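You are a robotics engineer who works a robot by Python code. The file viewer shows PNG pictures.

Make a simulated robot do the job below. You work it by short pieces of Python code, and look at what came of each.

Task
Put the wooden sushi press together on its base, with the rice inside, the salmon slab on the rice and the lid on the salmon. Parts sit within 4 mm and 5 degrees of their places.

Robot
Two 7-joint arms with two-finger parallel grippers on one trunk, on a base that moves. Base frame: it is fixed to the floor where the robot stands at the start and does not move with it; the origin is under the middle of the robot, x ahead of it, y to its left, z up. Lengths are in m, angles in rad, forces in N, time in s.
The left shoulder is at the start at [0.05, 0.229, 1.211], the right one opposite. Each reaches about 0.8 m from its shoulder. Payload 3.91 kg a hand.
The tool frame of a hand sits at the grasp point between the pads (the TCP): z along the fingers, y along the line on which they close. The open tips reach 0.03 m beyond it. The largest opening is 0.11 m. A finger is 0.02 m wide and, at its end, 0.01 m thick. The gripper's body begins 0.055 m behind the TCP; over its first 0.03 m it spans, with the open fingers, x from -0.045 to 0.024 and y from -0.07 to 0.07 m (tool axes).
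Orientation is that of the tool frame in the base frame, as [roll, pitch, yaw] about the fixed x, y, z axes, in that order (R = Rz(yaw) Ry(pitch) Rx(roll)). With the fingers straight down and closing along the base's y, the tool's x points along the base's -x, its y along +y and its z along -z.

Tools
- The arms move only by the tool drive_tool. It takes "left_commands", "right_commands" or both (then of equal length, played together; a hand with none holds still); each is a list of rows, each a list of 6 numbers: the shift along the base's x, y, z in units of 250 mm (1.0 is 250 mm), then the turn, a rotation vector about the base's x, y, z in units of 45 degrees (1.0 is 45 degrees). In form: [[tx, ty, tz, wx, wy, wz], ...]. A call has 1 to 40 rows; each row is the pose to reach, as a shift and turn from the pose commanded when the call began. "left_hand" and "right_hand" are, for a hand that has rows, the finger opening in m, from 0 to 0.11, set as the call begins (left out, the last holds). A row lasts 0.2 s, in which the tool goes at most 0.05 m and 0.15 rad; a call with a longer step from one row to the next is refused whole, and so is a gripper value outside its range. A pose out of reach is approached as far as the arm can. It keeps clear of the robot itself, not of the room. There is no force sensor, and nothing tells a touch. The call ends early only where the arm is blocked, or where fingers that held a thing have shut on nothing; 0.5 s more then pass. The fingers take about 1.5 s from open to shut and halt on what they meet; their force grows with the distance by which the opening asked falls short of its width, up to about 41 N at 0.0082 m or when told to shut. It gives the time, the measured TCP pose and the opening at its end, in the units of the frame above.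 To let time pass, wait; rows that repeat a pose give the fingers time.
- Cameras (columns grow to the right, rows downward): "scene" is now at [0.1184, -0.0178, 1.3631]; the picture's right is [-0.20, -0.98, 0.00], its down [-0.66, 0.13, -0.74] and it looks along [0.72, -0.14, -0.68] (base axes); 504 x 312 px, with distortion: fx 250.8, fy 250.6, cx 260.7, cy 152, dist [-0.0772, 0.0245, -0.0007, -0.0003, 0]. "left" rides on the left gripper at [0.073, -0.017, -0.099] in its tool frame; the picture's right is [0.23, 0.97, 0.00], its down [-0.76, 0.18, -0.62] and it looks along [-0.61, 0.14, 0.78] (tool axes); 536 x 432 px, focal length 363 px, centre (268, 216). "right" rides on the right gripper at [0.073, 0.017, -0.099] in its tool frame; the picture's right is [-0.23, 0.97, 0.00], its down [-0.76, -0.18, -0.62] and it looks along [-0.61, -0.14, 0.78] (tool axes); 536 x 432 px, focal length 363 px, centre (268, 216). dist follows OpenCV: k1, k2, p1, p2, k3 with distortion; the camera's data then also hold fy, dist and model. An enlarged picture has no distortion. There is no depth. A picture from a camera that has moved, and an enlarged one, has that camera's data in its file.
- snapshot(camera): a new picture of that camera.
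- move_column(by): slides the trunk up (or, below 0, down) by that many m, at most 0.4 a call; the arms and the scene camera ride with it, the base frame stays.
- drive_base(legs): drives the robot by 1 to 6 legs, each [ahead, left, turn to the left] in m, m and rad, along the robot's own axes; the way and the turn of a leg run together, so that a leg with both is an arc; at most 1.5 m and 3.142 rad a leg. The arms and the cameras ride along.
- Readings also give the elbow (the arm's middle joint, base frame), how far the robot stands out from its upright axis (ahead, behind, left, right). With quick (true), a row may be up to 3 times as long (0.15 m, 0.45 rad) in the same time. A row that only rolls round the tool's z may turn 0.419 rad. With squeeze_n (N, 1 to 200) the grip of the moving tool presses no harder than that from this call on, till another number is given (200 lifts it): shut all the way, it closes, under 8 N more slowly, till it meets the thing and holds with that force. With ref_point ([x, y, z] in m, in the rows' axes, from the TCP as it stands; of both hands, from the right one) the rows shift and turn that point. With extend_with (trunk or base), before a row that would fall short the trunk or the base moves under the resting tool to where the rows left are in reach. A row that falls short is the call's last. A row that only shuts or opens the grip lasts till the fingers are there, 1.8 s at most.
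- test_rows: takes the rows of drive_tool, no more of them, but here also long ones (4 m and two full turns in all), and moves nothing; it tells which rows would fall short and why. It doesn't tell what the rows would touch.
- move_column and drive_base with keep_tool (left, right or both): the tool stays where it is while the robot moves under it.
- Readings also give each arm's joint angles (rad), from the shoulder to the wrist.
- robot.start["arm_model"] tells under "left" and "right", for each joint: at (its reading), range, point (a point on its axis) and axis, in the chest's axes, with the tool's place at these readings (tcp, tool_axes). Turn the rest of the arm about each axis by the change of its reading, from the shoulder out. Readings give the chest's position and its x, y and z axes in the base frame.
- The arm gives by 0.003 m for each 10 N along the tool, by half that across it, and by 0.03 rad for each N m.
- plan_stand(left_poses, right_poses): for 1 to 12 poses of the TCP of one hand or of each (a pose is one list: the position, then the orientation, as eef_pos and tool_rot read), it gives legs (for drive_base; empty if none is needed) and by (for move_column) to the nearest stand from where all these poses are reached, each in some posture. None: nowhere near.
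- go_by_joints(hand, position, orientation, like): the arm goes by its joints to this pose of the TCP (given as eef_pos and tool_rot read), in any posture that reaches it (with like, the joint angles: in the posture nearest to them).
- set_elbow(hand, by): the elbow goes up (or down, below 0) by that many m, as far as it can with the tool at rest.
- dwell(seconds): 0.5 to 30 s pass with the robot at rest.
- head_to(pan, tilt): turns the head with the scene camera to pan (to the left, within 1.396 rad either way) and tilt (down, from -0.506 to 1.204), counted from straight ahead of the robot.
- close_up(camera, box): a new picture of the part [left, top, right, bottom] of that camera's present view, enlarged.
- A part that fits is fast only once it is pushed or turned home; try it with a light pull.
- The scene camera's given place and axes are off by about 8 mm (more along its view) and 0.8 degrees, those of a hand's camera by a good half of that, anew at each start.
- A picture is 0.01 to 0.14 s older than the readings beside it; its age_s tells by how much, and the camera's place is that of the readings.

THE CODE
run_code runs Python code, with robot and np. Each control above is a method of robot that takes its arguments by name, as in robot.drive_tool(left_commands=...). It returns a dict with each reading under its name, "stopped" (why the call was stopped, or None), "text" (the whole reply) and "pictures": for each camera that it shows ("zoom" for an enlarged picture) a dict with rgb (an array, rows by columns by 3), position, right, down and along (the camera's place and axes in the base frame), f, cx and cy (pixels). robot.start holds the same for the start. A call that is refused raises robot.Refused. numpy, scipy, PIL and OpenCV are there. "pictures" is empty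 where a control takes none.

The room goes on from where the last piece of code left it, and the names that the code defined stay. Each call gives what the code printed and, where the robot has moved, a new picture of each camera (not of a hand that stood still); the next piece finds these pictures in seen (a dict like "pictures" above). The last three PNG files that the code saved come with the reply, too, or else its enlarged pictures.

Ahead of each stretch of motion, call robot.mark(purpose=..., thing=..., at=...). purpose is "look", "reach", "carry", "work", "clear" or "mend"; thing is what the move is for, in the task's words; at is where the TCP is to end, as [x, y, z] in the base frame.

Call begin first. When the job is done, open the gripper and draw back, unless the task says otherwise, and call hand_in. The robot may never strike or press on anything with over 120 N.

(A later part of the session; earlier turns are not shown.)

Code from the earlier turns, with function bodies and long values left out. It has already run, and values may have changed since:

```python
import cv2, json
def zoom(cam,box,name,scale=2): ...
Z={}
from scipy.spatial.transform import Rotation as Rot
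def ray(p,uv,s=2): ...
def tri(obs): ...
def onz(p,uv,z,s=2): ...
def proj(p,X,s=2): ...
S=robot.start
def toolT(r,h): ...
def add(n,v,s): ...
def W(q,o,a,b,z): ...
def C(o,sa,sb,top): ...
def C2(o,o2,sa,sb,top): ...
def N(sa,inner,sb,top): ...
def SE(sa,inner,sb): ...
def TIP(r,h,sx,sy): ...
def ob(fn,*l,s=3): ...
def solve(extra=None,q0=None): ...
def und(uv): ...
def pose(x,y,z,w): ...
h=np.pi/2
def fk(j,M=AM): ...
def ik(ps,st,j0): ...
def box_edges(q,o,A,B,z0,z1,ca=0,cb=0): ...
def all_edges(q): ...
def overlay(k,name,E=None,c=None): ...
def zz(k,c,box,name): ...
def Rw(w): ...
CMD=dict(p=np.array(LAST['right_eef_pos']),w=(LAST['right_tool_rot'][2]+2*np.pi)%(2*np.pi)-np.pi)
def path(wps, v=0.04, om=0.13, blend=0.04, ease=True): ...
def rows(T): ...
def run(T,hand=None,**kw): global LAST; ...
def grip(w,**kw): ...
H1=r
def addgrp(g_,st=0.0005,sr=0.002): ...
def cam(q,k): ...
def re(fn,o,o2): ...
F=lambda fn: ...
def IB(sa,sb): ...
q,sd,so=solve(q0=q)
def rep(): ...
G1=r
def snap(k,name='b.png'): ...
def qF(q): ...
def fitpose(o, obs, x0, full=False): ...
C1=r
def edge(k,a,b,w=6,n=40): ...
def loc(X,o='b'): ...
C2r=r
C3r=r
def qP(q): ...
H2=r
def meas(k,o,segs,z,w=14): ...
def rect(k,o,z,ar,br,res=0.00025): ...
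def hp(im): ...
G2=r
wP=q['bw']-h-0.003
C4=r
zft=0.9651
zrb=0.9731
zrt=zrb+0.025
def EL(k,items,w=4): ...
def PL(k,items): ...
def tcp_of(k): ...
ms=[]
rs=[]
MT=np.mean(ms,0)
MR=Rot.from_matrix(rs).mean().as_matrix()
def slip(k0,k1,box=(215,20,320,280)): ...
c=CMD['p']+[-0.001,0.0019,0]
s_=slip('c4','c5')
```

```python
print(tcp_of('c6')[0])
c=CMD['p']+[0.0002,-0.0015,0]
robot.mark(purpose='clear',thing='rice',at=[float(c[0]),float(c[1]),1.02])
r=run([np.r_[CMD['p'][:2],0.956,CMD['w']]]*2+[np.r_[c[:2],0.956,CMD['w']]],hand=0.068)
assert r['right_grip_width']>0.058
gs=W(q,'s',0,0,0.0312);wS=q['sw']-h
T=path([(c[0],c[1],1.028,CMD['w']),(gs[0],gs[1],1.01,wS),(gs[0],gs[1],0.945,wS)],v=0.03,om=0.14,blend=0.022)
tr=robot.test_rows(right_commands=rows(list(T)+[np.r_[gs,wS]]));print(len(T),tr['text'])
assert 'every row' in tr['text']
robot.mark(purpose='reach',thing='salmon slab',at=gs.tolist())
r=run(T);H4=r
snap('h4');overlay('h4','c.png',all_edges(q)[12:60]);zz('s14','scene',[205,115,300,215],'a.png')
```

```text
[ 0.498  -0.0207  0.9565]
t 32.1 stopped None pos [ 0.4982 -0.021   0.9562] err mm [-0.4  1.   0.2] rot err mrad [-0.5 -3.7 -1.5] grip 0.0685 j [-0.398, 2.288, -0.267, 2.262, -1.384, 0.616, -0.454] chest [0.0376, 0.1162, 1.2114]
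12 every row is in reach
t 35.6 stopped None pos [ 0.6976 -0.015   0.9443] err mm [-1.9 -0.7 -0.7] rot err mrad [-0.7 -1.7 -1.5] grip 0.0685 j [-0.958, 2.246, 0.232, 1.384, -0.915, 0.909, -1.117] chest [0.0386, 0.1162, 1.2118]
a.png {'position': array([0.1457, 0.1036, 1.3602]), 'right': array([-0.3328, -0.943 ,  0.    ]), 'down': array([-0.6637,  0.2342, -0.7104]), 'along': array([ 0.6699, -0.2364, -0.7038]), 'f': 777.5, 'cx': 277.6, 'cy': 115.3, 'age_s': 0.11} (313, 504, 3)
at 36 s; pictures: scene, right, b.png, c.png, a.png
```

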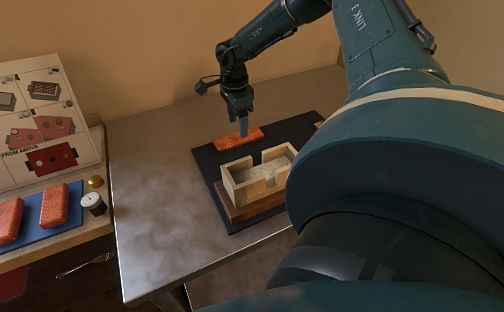

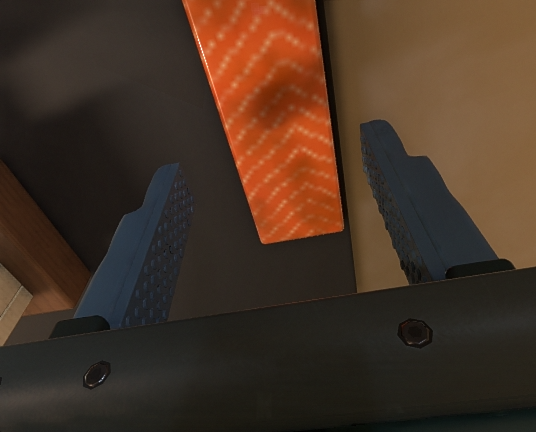

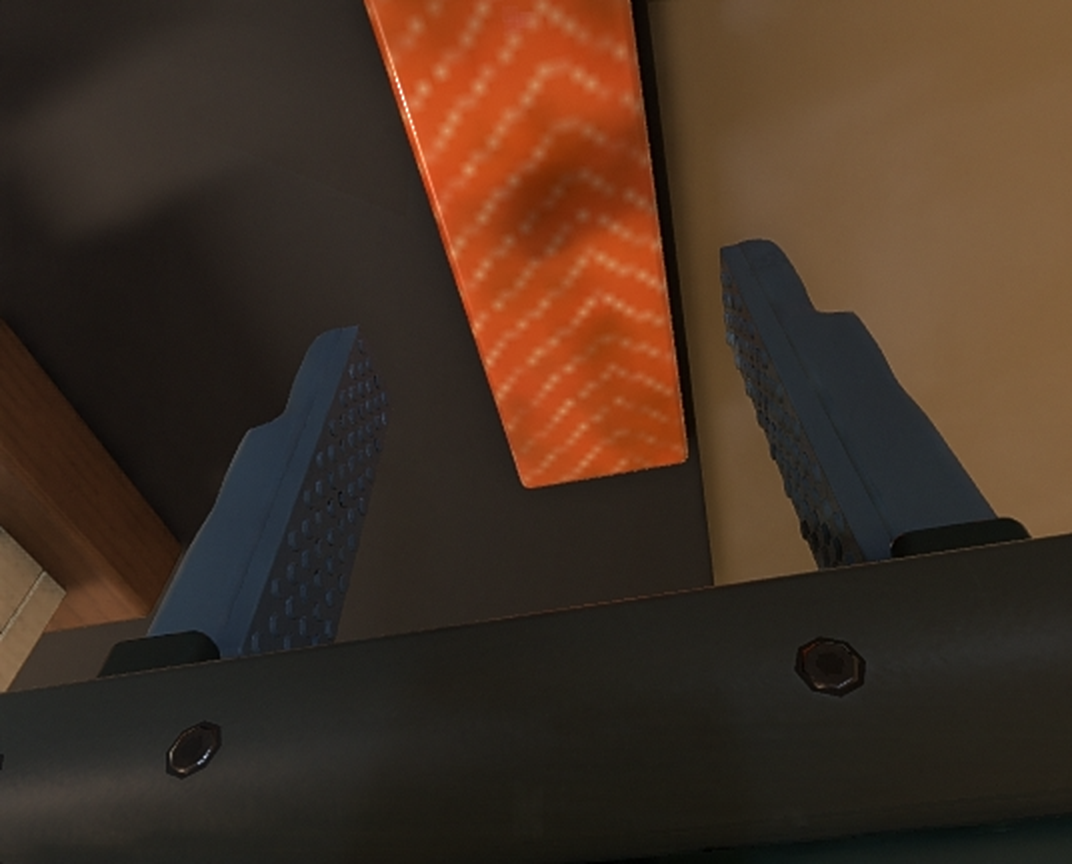

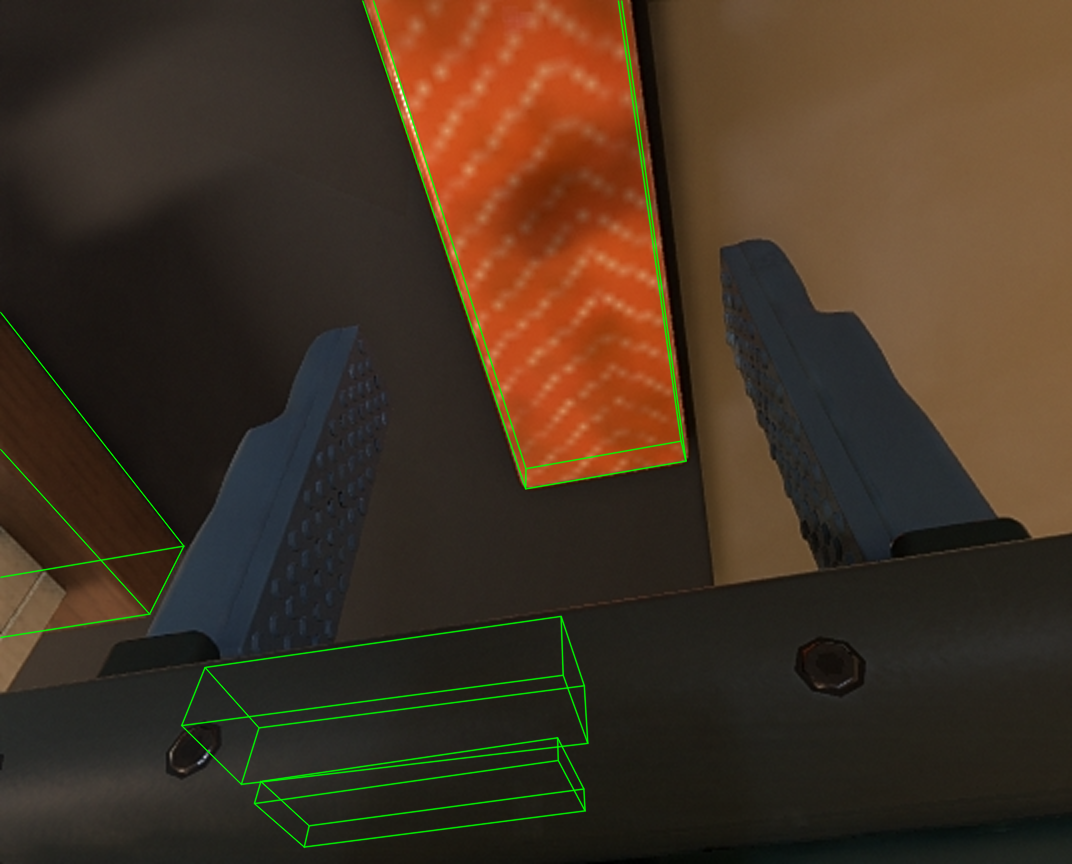

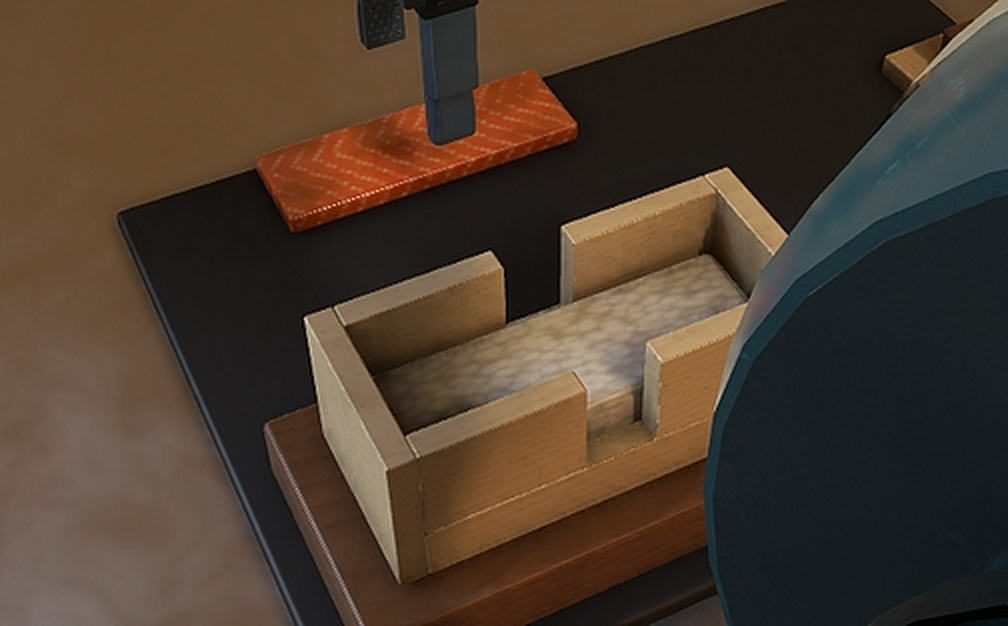

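```python
segS=[((-0.02,-0.0738),(0.02,-0.0738)),((0.0245,-0.065),(0.0245,0.035)),((-0.0245,-0.065),(-0.0245,0.035))]
m=meas('h4','s',segS,q['sH']-0.001,8)
da=(m[1][:,0]+m[2][:,0])/2;dw=-(da[1]-da[0])/100;a0=da[0]+(da[1]-da[0])*0.65;print(a0,dw,loc(tcp_of('h4')[0],'s'))
gs=W(q,'s',a0/1000,0,0.0312);wS=q['sw']+dw-h
r=run([np.r_[gs[:2],z,wS] for z in(0.936,0.921,0.909,gs[2])])
snap('h5','a.png');m=meas('h5','s',segS,q['sH']-0.001,8);print(tcp_of('h5')[0],loc(tcp_of('h5')[0],'s'))
a_,b_=[hp(rect(k,'s',q['sH'],(-0.018,0.018),(-0.06,0.04))) for k in('h4','h5')]
sh=np.array(cv2.phaseCorrelate(a_,b_,cv2.createHanningWindow(a_.shape[::-1],cv2.CV_32F))[0])*0.25;print(sh)
if np.abs(sh).max()<2.5:
    r=grip(0.0,squeeze_n=15);G3=r
    snap('g3');m=meas('g3','s',segS,q['sH']-0.001,8)
zz('s15','scene',[205,115,300,215],'c.png')
```

```text
[[539.0, 484.0], [671.0, 461.0]] [[-20.1, -74.9], [20.0, -75.1]]
[[684.0, 436.0], [632.0, 61.0]] [[25.3, -65.0], [25.8, 34.9]]
[[517.0, 466.0], [402.0, 120.0]] [[-24.9, -65.1], [-24.2, 35.0]]
0.5915256908984274 -0.0058067930335488245 [-1.9562 -0.3179]
t 36.7 stopped None pos [ 0.6999 -0.0154  0.9037] err mm [-0.2 -1.2  1.4] rot err mrad [ 0.6  2.7 -3.7] grip 0.0685 j [-1.098, 2.26, 0.272, 1.332, -0.895, 0.833, -1.126] chest [0.0387, 0.1162, 1.2118]
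[[534.0, 596.0], [690.0, 572.0]] [[-20.1, -74.6], [20.0, -74.8]]
[[704.0, 545.0], [643.0, 124.0]] [[26.6, -65.1], [24.9, 35.0]]
[[508.0, 577.0], [352.0, 197.0]] [[-23.4, -64.6], [-22.9, 35.2]]
[ 0.6999 -0.0145  0.9047] [ 0.2807 -0.326 ]
[1.2129 0.0762]
t 39.0 stopped None pos [ 0.6997 -0.0159  0.9032] err mm [-0.4 -1.7  0.9] rot err mrad [ 0.9  0.7 -3.7] grip 0.0485 j [-1.098, 2.26, 0.271, 1.333, -0.897, 0.831, -1.126] chest [0.0386, 0.1162, 1.2118]
[[540.0, 603.0], [698.0, 578.0]] [[-19.8, -72.2], [20.0, -72.5]]
[[713.0, 552.0], [655.0, 128.0]] [[22.6, -64.9], [23.3, 35.1]]
[[514.0, 584.0], [360.0, 202.0]] [[-25.7, -65.4], [-24.8, 35.0]]
c.png {'position': array([0.1457, 0.1036, 1.3602]), 'right': array([-0.3328, -0.943 ,  0.    ]), 'down': array([-0.6637,  0.2342, -0.7104]), 'along': array([ 0.6699, -0.2364, -0.7038]), 'f': 777.5, 'cx': 277.6, 'cy': 115.3, 'age_s': 0.122} (313, 504, 3)
at 39 s; pictures: scene, right, a.png, b.png, c.png
```

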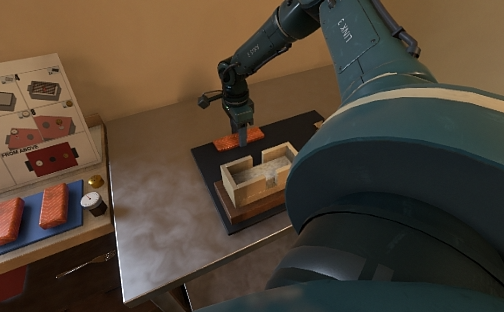

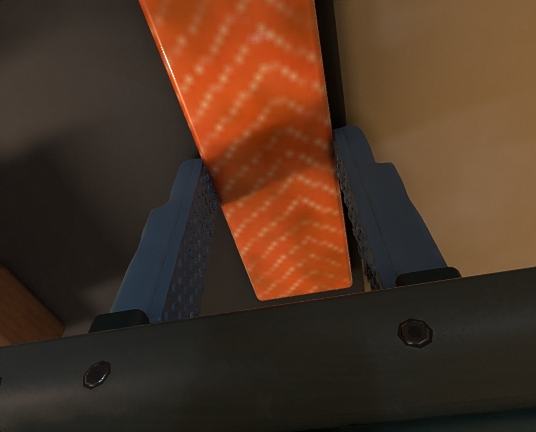

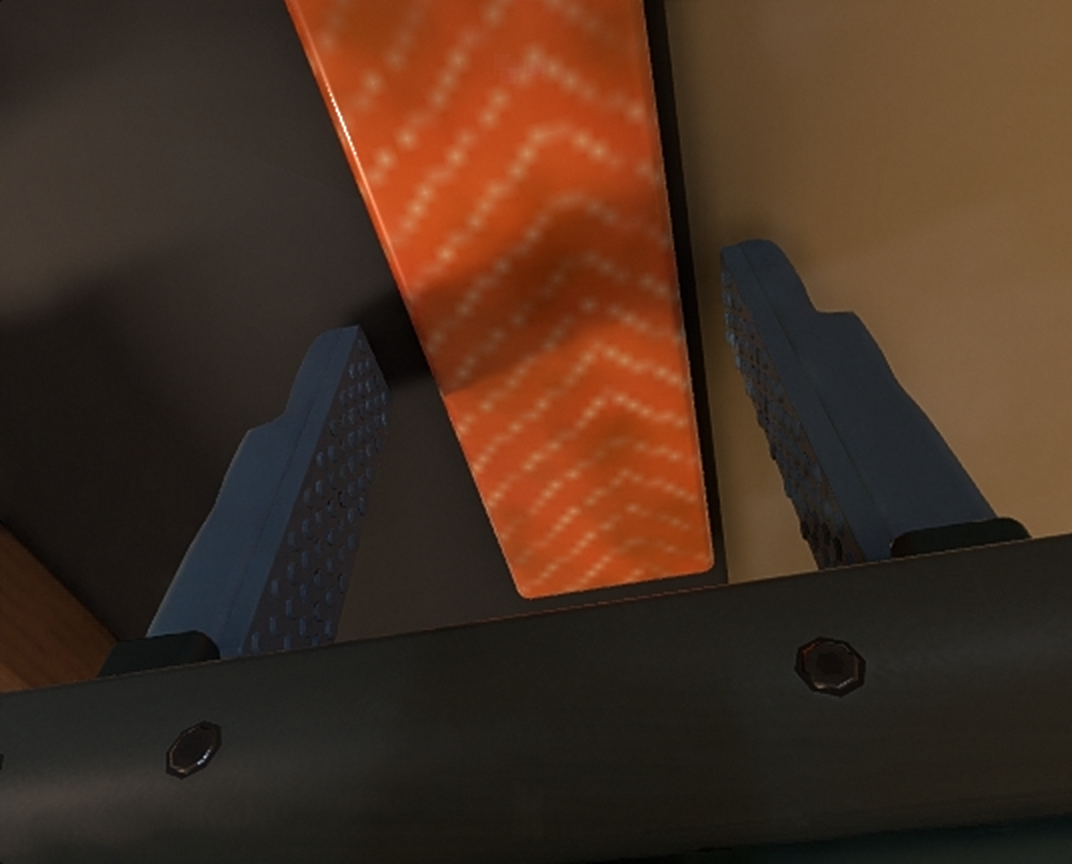

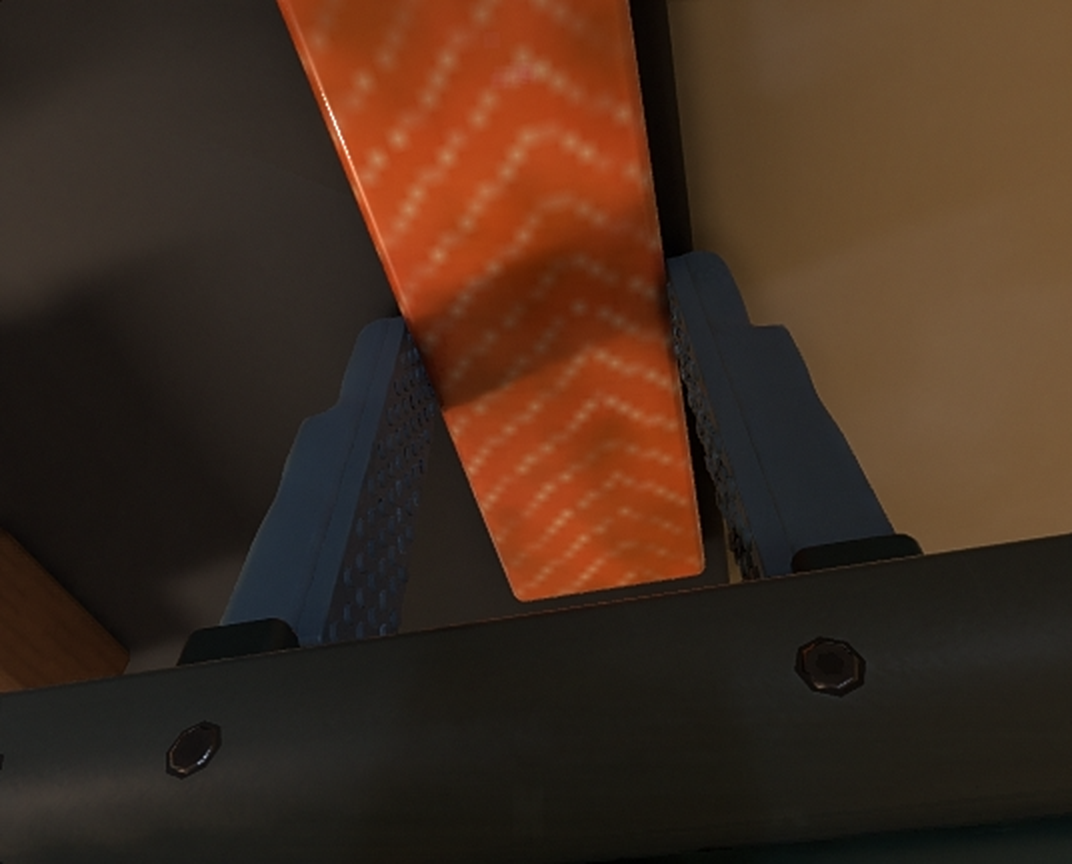

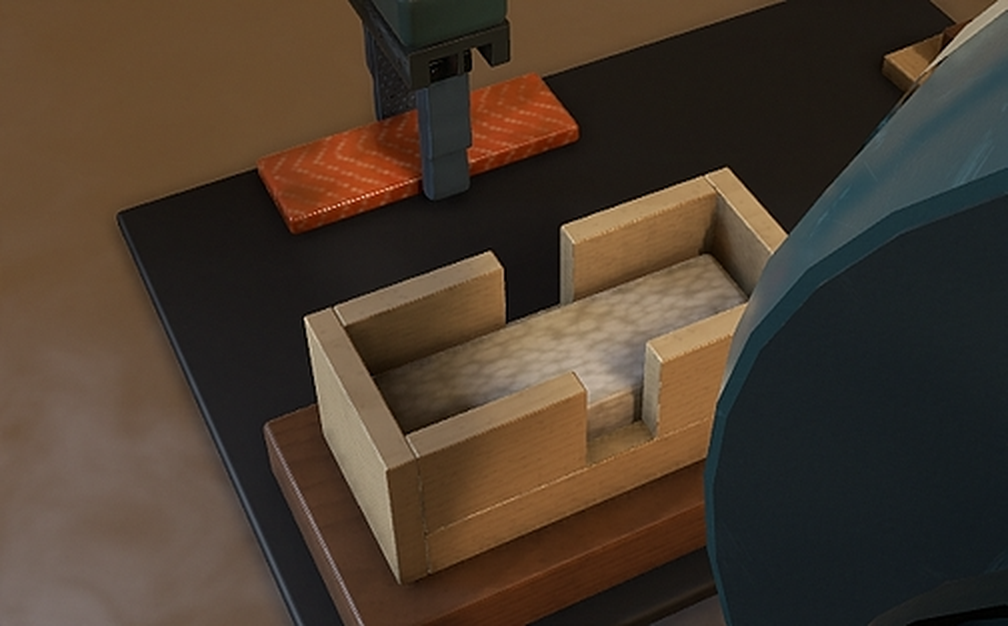

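```python
c=CMD['p'].copy();d=np.array([0.4986,-0.0214]);zS=0.903+0.0415+0.025
robot.mark(purpose='carry',thing='salmon slab',at=[float(d[0]),float(d[1]),zS])
T=path([(c[0],c[1],0.95,wS),(0.60,-0.018,1.025,wP),(d[0],d[1],1.025,wP),(d[0],d[1],1.005,wP)],v=0.027,blend=0.03)
print(T.round(3))
tr=robot.test_rows(right_commands=rows(T));assert 'every row' in tr['text']
r=run(T)
snap('c7');zz('s16','scene',[215,130,300,200],'c.png');print(slip('g3','c7'));print(tcp_of('g3')[0],tcp_of('c7')[0])
```

```text
[[ 0.7   -0.014  0.915 -1.425]
 [ 0.698 -0.014  0.941 -1.425]
 [ 0.684 -0.015  0.962 -1.425]
 [ 0.663 -0.016  0.978 -1.426]
 [ 0.643 -0.016  0.993 -1.426]
 [ 0.622 -0.017  1.008 -1.427]
 [ 0.6   -0.018  1.02  -1.427]
 [ 0.574 -0.019  1.025 -1.427]
 [ 0.549 -0.02   1.025 -1.427]
 [ 0.523 -0.021  1.025 -1.427]
 [ 0.499 -0.021  1.018 -1.427]
 [ 0.499 -0.021  1.005 -1.427]]
t 41.9 stopped None pos [ 0.4987 -0.023   1.0048] err mm [ 0.1 -1.6 -0.2] rot err mrad [ 0.9  0.7 -1.5] grip 0.0484 j [-0.18, 2.309, -0.309, 2.283, -1.204, 0.754, -0.604] chest [0.0387, 0.1162, 1.2118]
c.png {'position': array([0.1458, 0.1035, 1.3602]), 'right': array([-0.3328, -0.943 ,  0.    ]), 'down': array([-0.6638,  0.2343, -0.7103]), 'along': array([ 0.6698, -0.2363, -0.7039]), 'f': 1113.6, 'cx': 266.2, 'cy': 97.8, 'age_s': 0.099} (313, 504, 3)
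[[ 0.0994  0.1389]
 [ 0.0617 -0.0133]]
[ 0.6982 -0.0144  0.9027] [ 0.4985 -0.0225  1.0056]
at 42 s; pictures: scene, right, b.png, c.png
```

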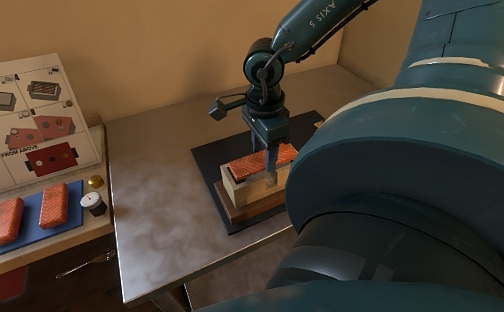

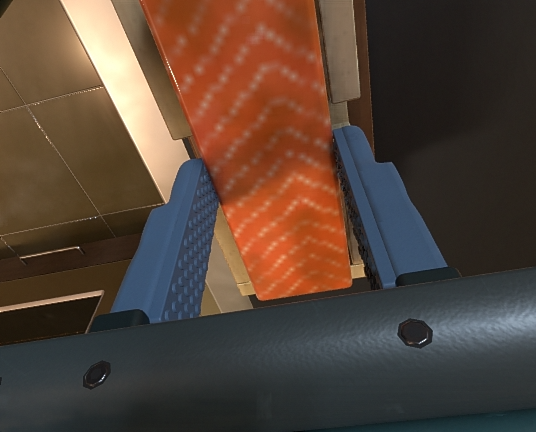

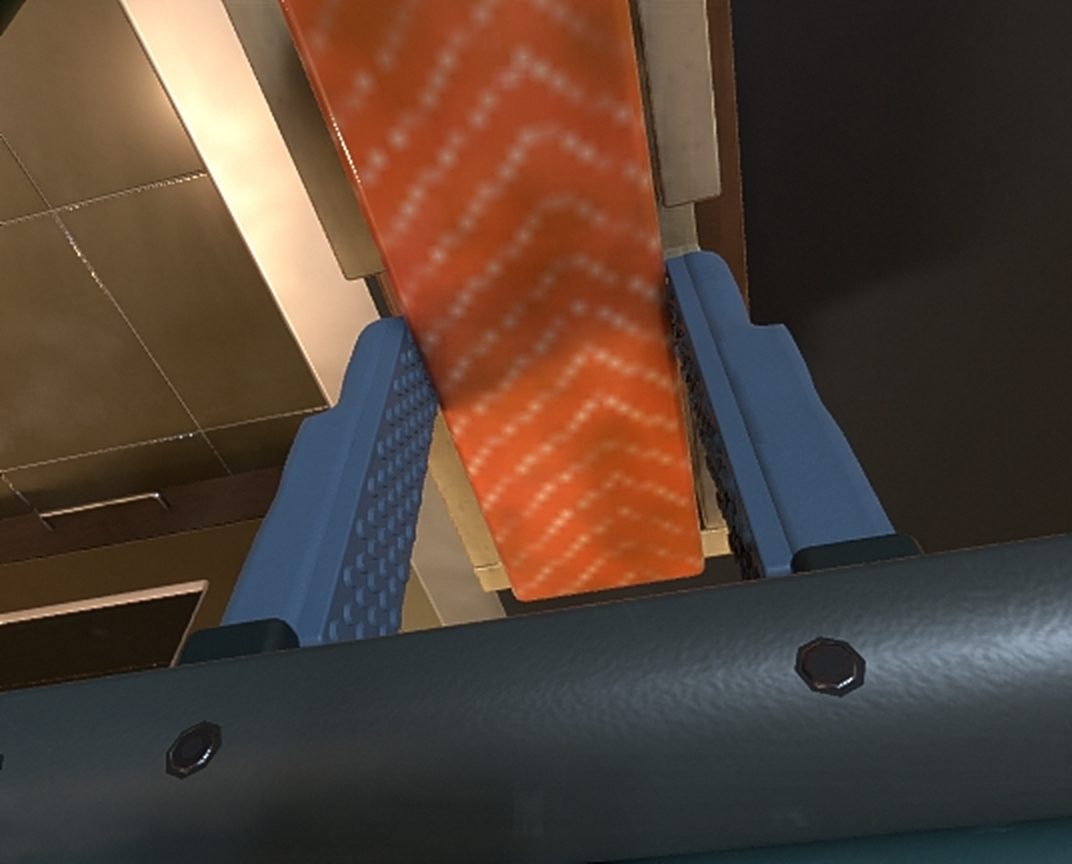

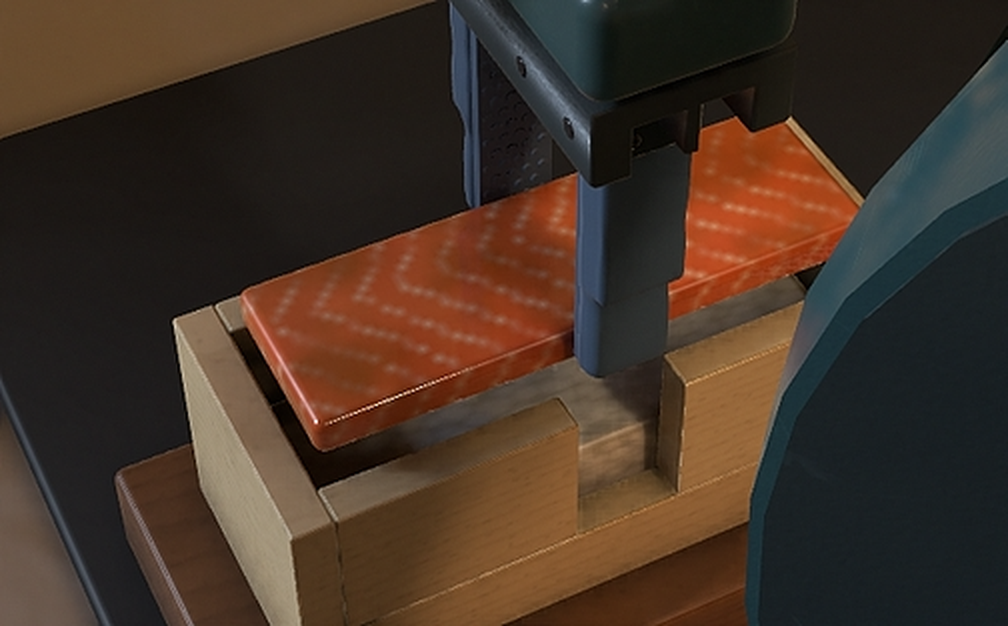

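```python
zsb=0.8707+(1.0056-0.9038);zst=zsb+0.0093
EL('c7',[('fr near out',(219,0),(343,272),zft),('fr far out',(708,0),(721,190),zft),('s near',(277,0),(510,585),zst-0.001),('s far',(629,0),(704,560),zst-0.001),('s end',(530,601),(695,576),zst-0.0005)])
PL('c7',[('fr nr',(484,593),zft),('notch far',(722,197),zft),('notch near',(346,280),zft),('seam',(702,531),zft),('seam',(475,568),zft)])
EL('s16',[('s far top',(250,289),(570,175),zst-0.0005),('s near bot',(335,450),(572,358),zsb+0.0005),('s near bot',(672,320),(815,266),zsb+0.0005),('s left bot',(243,320),(313,443),zsb+0.001),('s right top',(788,127),(855,203),zst-0.001),('fr left in top',(215,315),(315,487),zft),('fr near in top',(325,487),(555,397),zft)],w=3)
```

```text
c7 fr near out [220.9  -0.9] [342.2 272.4] [-38.1  64.7] [-38.   15.6]
c7 fr far out [705.9   0.1] [721.2 190. ] [37.5 46.4] [37.6 14.7]
c7 s near [276.6   0.2] [511.  584.6] [-24.3  63.5] [-24.3 -67.7]
c7 s far [628.4   0.1] [704.7 559.9] [24.2 51.9] [ 24.  -69.9]
c7 s end [530.  600.8] [694.9 575.6] [-21.  -74.5] [ 21.1 -74.5]
c7 fr nr [-38.  -87.9]
c7 notch far [37.6 13.4]
c7 notch near [-37.9  13.9]
c7 seam [ 25.5 -76.8]
c7 seam [-37.4 -76.8]
s16 s far top [249.3 287. ] [570.1 175.2] [24.4 69.4] [ 24.  -16.3]
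s16 s near bot [334.5 448.8] [571.6 356.9] [-23.8  68.7] [-23.4   8. ]
s16 s near bot [671.6 318.8] [814.9 265.6] [-23.5 -18.9] [-24.  -58.9]
s16 s left bot [243.2 319.9] [312.3 443.4] [22.2 72.5] [-20.4  72.7]
s16 s right top [788.9 126.2] [855.8 202.3] [ 15.1 -74.9] [-16.2 -74.9]
s16 fr left in top [216.9 313.9] [314.5 487.3] [34.6 75.4] [-25.8  75. ]
s16 fr near in top [324.9 486.7] [555.3 397.8] [-26.7  72.9] [-26.9  14.1]
at 42 s; pictures: none, as the robot has not moved
```

```python
c=CMD['p']+[-0.0002,0,0]
r=run([np.r_[c[:2],z,CMD['w']] for z in (1.002,0.997,0.991,0.983,0.976,0.971,0.9688)])
snap('c8');print(slip('c7','c8'),tcp_of('c8')[0]);zz('s17','scene',[215,130,300,200],'c.png')
```

```text
t 43.6 stopped None pos [ 0.4985 -0.0217  0.9722] err mm [ 0.1 -0.3  3.4] rot err mrad [ 1.9  0.9 -0.5] grip 0.0485 j [-0.325, 2.285, -0.281, 2.269, -1.325, 0.667, -0.51] chest [0.0369, 0.1171, 1.2118]
[[-0.0113  0.1933]
 [ 0.3206  0.1522]] [ 0.4986 -0.0227  0.9731]
c.png {'position': array([0.1446, 0.1036, 1.3606]), 'right': array([-0.3329, -0.943 , -0.0003]), 'down': array([-0.6629,  0.2342, -0.7111]), 'along': array([ 0.6706, -0.2365, -0.7031]), 'f': 1113.6, 'cx': 266.2, 'cy': 97.8, 'age_s': 0.122} (313, 504, 3)
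at 44 s; pictures: scene, right, b.png, c.png
```

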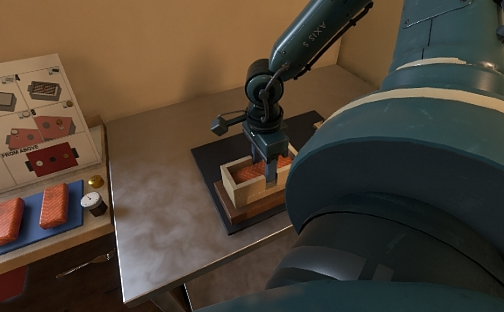

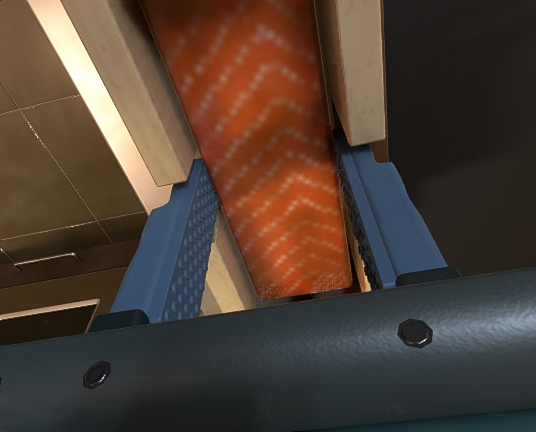

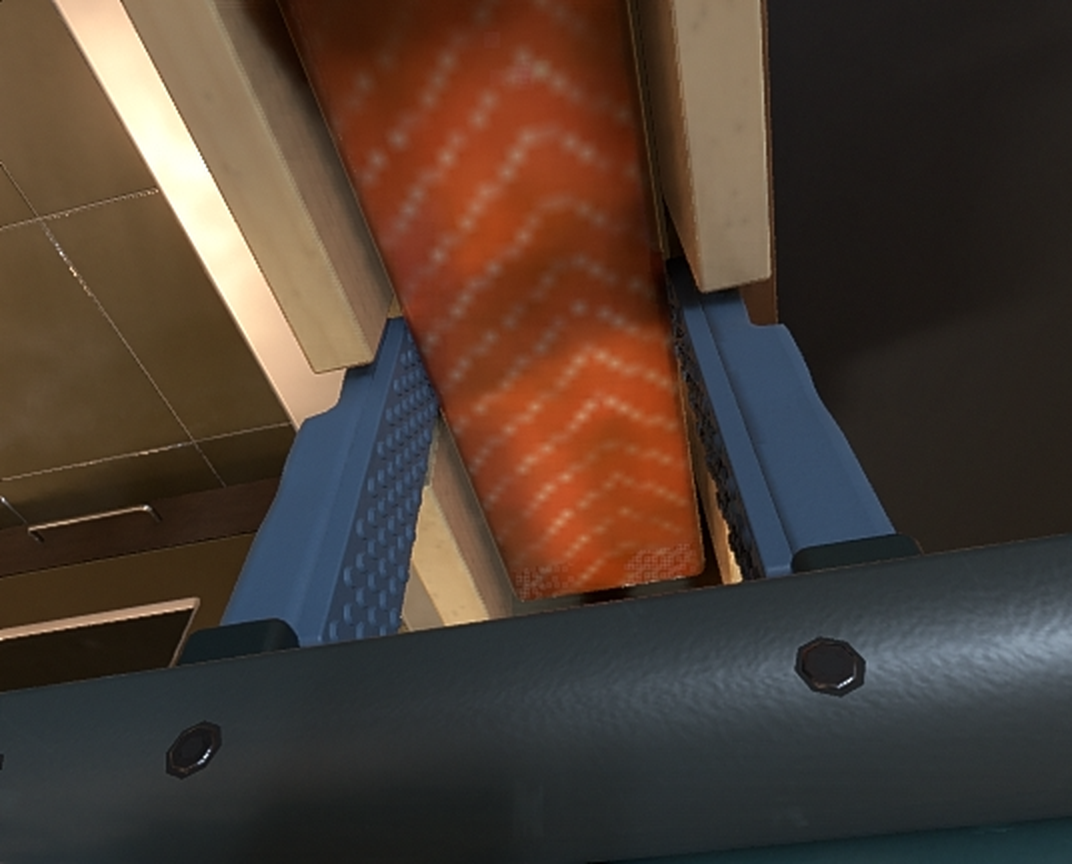

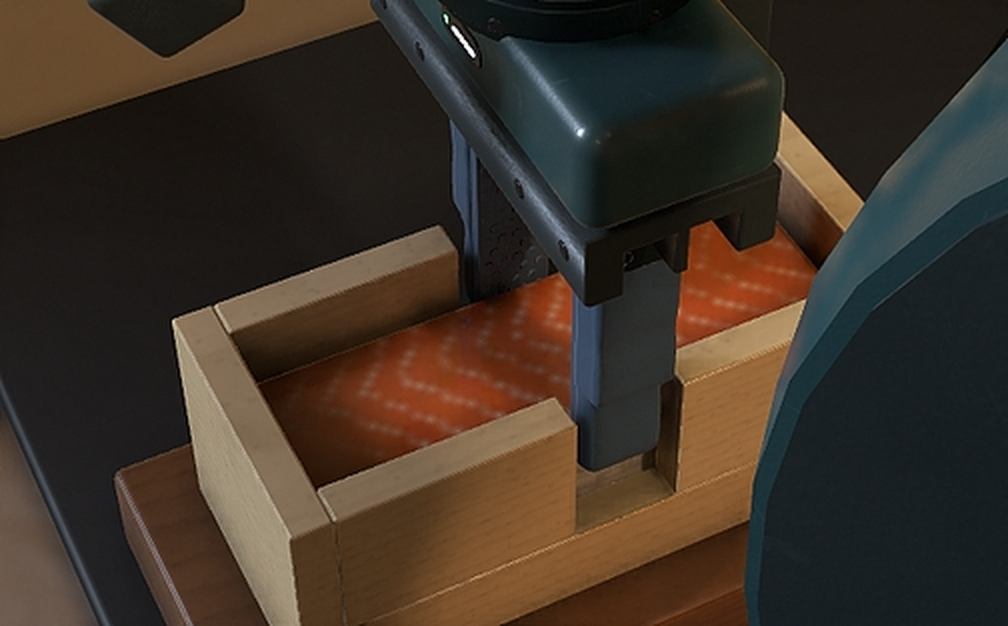

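```python
c=CMD['p'].copy()
robot.mark(purpose='clear',thing='salmon slab',at=[float(c[0]),float(c[1]),1.02])
r=run([np.r_[c[:2],0.9715,CMD['w']]]*3,hand=0.066)
assert r['right_grip_width']>0.058
gl=W(q,'l',0,0.0005,0.0445);wL=q['lw']-np.pi
T=path([(c[0],c[1],1.028,CMD['w']),(gl[0]-0.03,gl[1]+0.07,1.015,wL+0.33),(gl[0],gl[1],0.965,wL)],v=0.038,om=0.14,blend=0.022)
tr=robot.test_rows(right_commands=rows(list(T)+[np.r_[gl,wL]]));print(len(T),tr['text'],T[:4])
assert 'every row' in tr['text']
robot.mark(purpose='reach',thing='lid',at=gl.tolist())
r=run(T);H6=r
snap('h6');overlay('h6','c.png',all_edges(q)[36:48]+all_edges(q)[-12:]);zz('s18','scene',[215,105,330,215],'a.png')
```

```text
t 44.3 stopped None pos [ 0.4967 -0.0218  0.972 ] err mm [-1.7 -0.4  0.5] rot err mrad [ 1.6  2.9 -0.5] grip 0.0661 j [-0.321, 2.288, -0.286, 2.276, -1.328, 0.663, -0.504] chest [0.0375, 0.1163, 1.2108]
14 every row is in reach [[ 0.4984 -0.0214  0.9891 -1.4271]
 [ 0.5008 -0.0268  1.0225 -1.4591]
 [ 0.5107 -0.0488  1.0262 -1.5887]
 [ 0.5205 -0.0708  1.0248 -1.7183]]
t 47.6 stopped None pos [ 0.6178 -0.2935  0.9644] err mm [-0.8 -0.6 -0.6] rot err mrad [-0.   3.1 -1.7] grip 0.0661 j [-0.045, 2.056, -0.904, 1.45, -0.749, 0.85, -0.264] chest [0.0376, 0.1164, 1.2107]
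a.png {'position': array([0.1458, 0.1037, 1.36  ]), 'right': array([-0.3328, -0.943 ,  0.0001]), 'down': array([-0.6638,  0.2342, -0.7103]), 'along': array([ 0.6698, -0.2364, -0.7039]), 'f': 705.3, 'cx': 218.2, 'cy': 133.2, 'age_s': 0.103} (313, 504, 3)
at 48 s; pictures: scene, right, b.png, c.png, a.png
```

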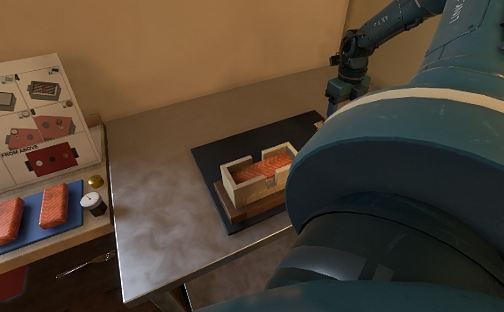

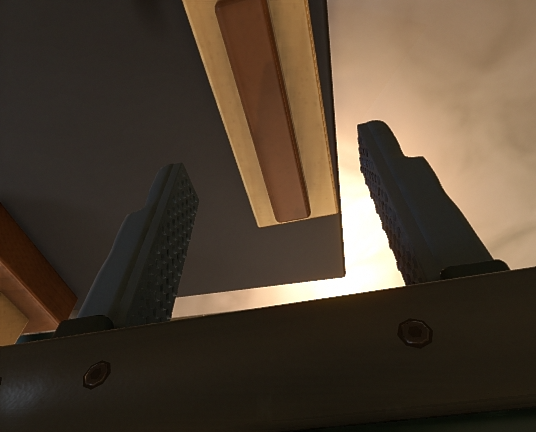

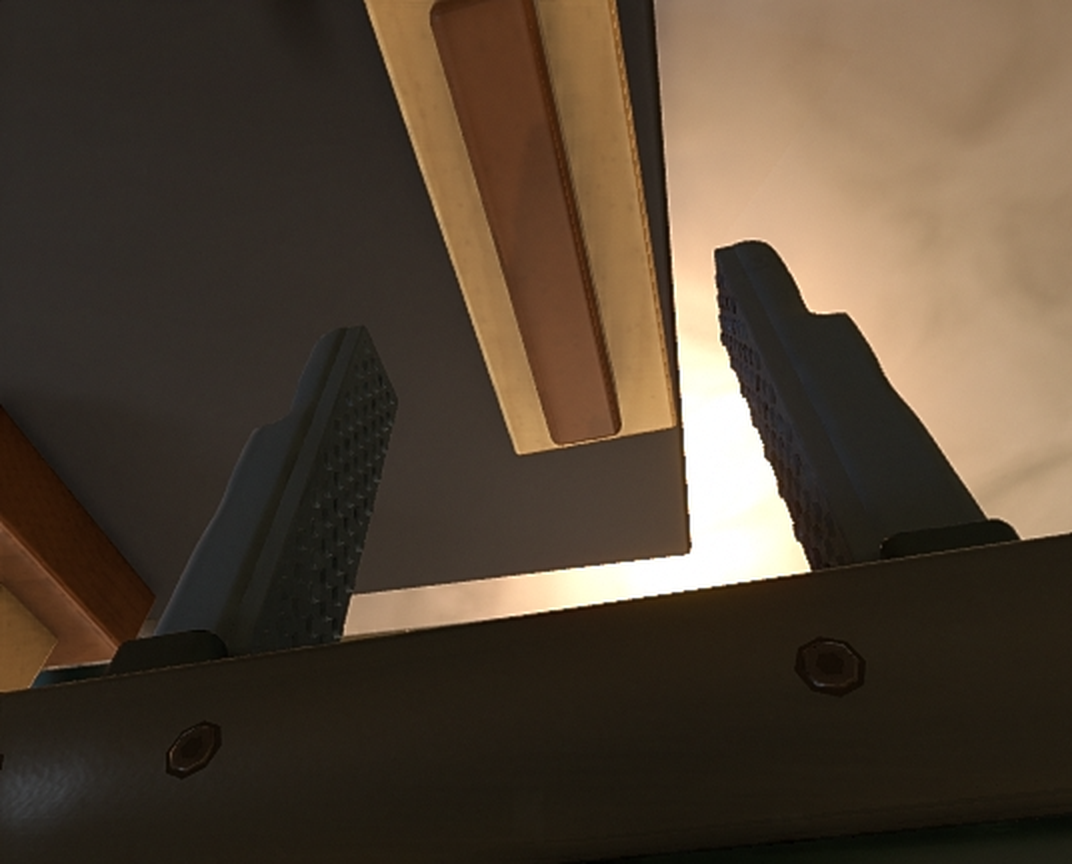

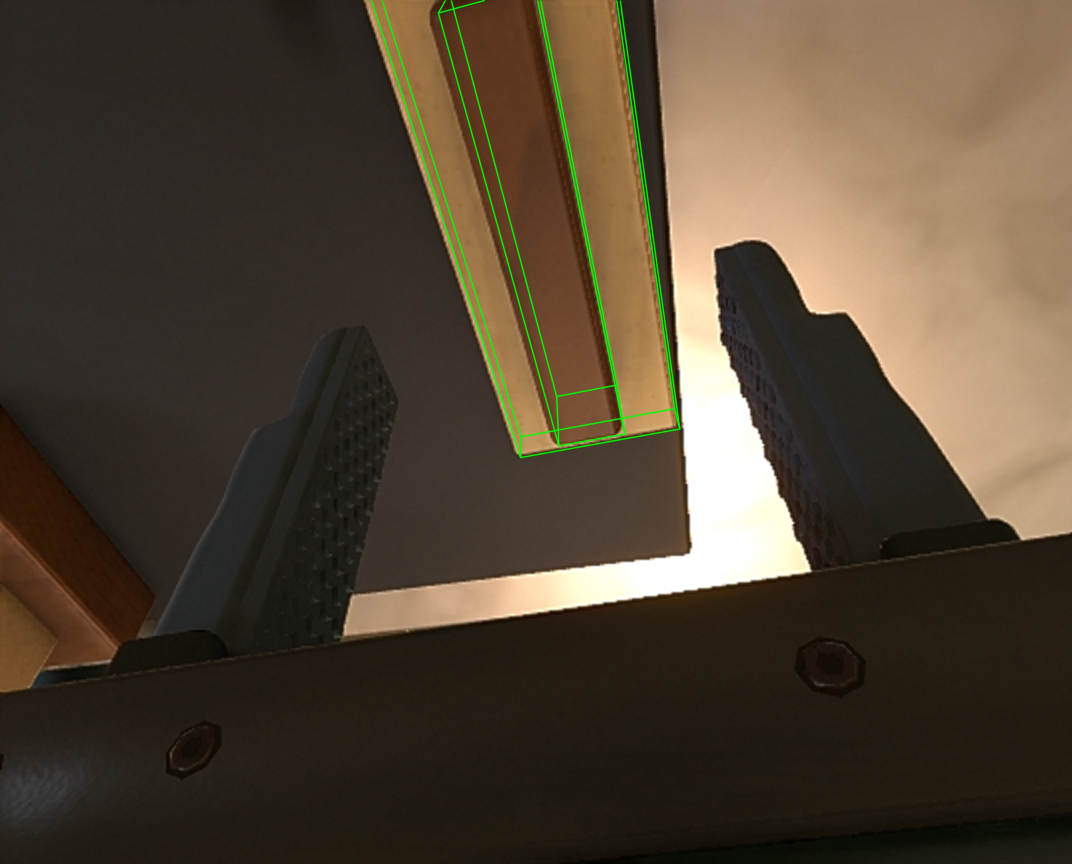

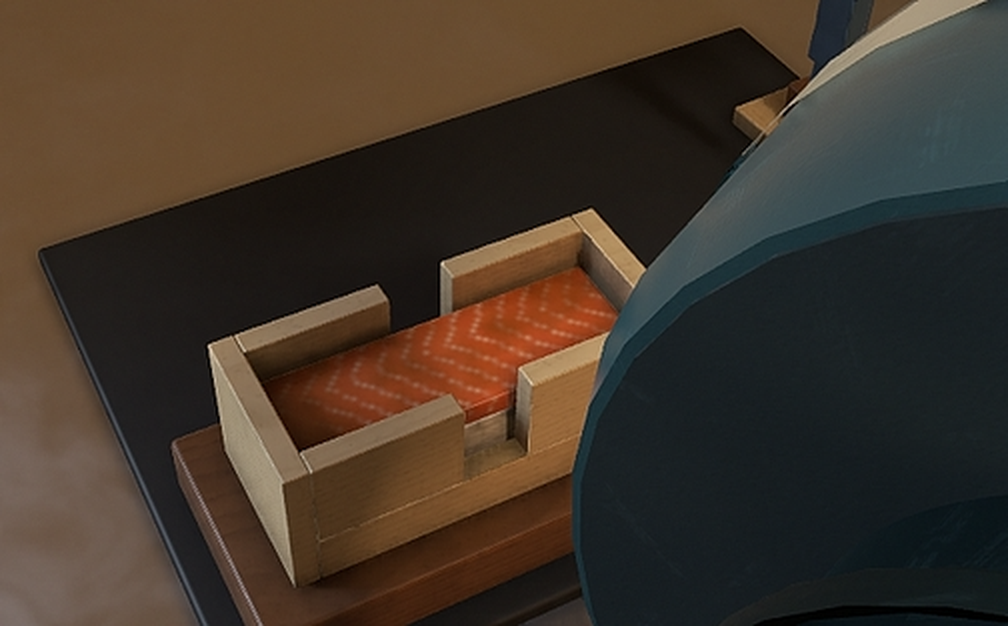

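```python
segL=[((-0.0745,0.013),(-0.0745,0.023)),((-0.068,0.026),(0.035,0.026)),((-0.06,-0.025),(0.035,-0.025))]
m=meas('h6','l',segL,q['lH']-0.0005,5);print(loc(tcp_of('h6')[0],'l'))
gl=W(q,'l',0.0005,0.001,0.0445)
r=run([np.r_[gl[:2],z,wL] for z in(0.956,0.939,0.924,gl[2])],hand=0.042)
snap('h7','a.png');m=meas('h7','l',[((-0.0745,0.016),(-0.0745,0.023)),((0.012,0.026),(0.05,0.026)),((0.018,-0.025),(0.045,-0.025))],q['lH']-0.0005,8);print(tcp_of('h7')[0],loc(tcp_of('h7')[0],'l'))
overlay('h7','c.png',all_edges(q)[36:48]+all_edges(q)[-12:])
```

```text
[[559.0, 449.0], [528.0, 455.0]] [[-73.8, 13.0], [-73.9, 22.9]]
[[514.0, 441.0], [404.0, 104.0]] [[-68.1, 26.6], [34.9, 27.1]]
[[673.0, 391.0], [624.0, 48.0]] [[-60.0, -24.9], [35.0, -24.6]]
[0.3976 1.4603]
t 48.8 stopped None pos [ 0.6197 -0.2931  0.9153] err mm [ 0.7 -0.8 -0.3] rot err mrad [-0.2 -2.1  0.3] grip 0.0482 j [-0.129, 1.941, -0.846, 1.403, -0.82, 0.784, -0.227] chest [0.0375, 0.1164, 1.2107]
[[555.0, 577.0], [530.0, 581.0]] [[-74.0, 15.9], [-74.0, 22.9]]
[[413.0, 306.0], [337.0, 108.0]] [[11.9, 26.6], [49.9, 26.7]]
[[666.0, 221.0], [646.0, 63.0]] [[18.0, -24.9], [45.0, -24.9]]
[ 0.6213 -0.2915  0.9151] [2.8616 1.347 ]
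at 49 s; pictures: scene, right, a.png, c.png
```

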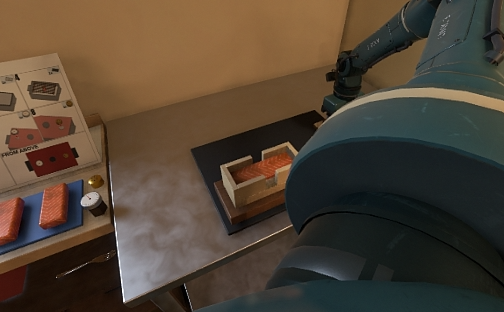

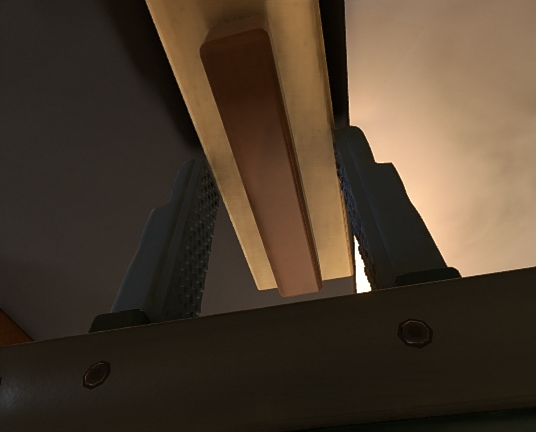

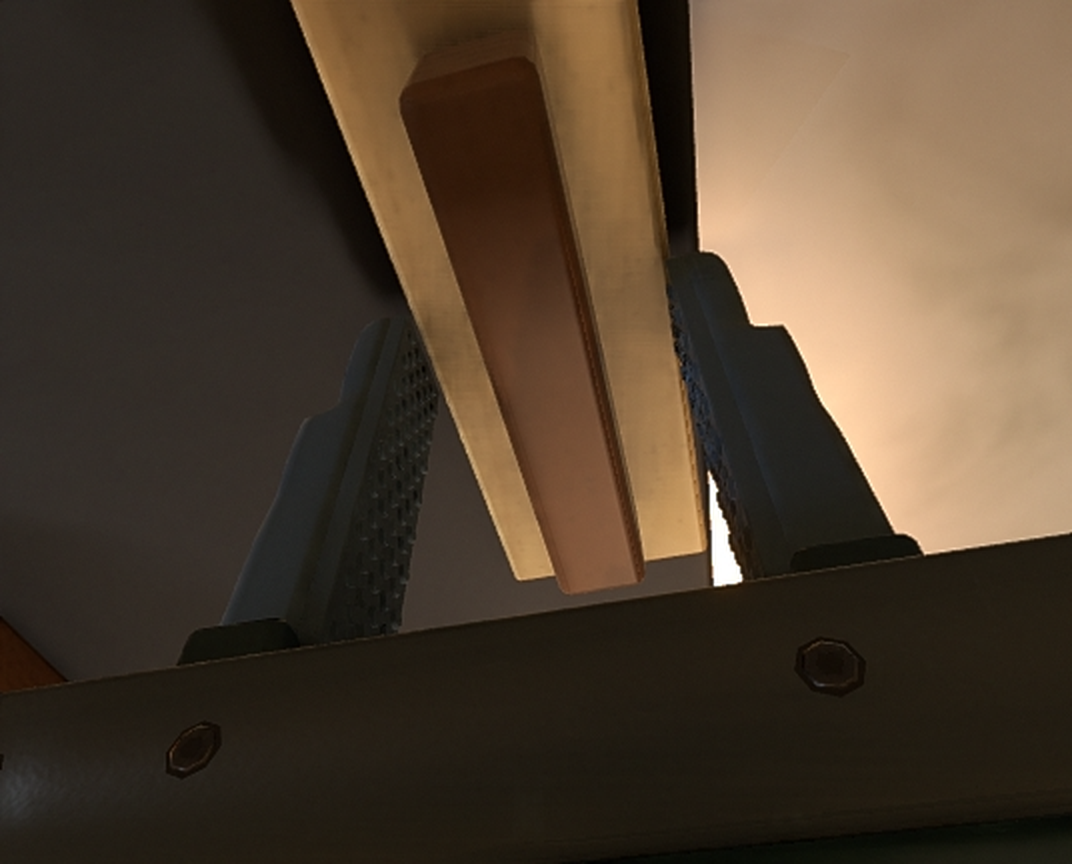

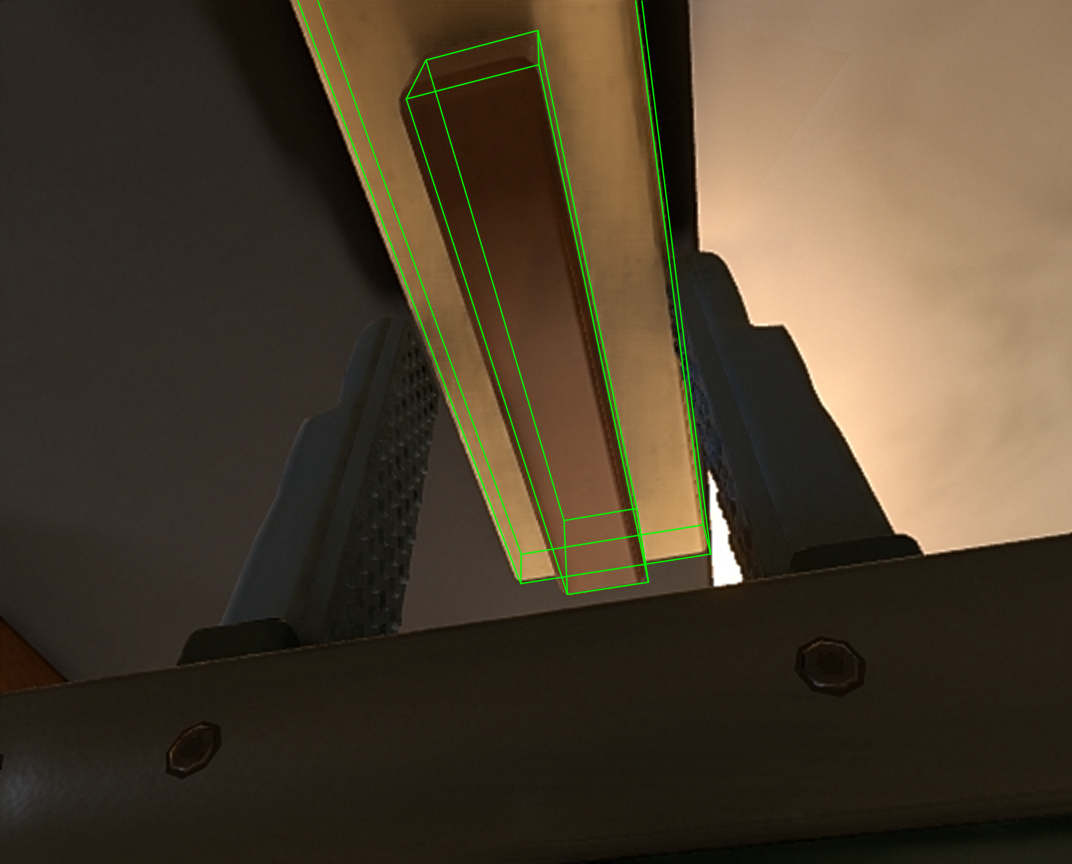

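```python
r=grip(0.0,squeeze_n=25);G4=r
snap('g4');print(tcp_of('g4')[0])
```

```text
t 50.1 stopped None pos [ 0.6197 -0.2936  0.9154] err mm [ 0.7 -1.3 -0.2] rot err mrad [-0.4 -1.1  0.3] grip 0.0192 j [-0.129, 1.941, -0.846, 1.4, -0.82, 0.785, -0.229] chest [0.0375, 0.1163, 1.2107]
[ 0.6213 -0.2913  0.915 ]
at 50 s; pictures: scene, right, b.png
```

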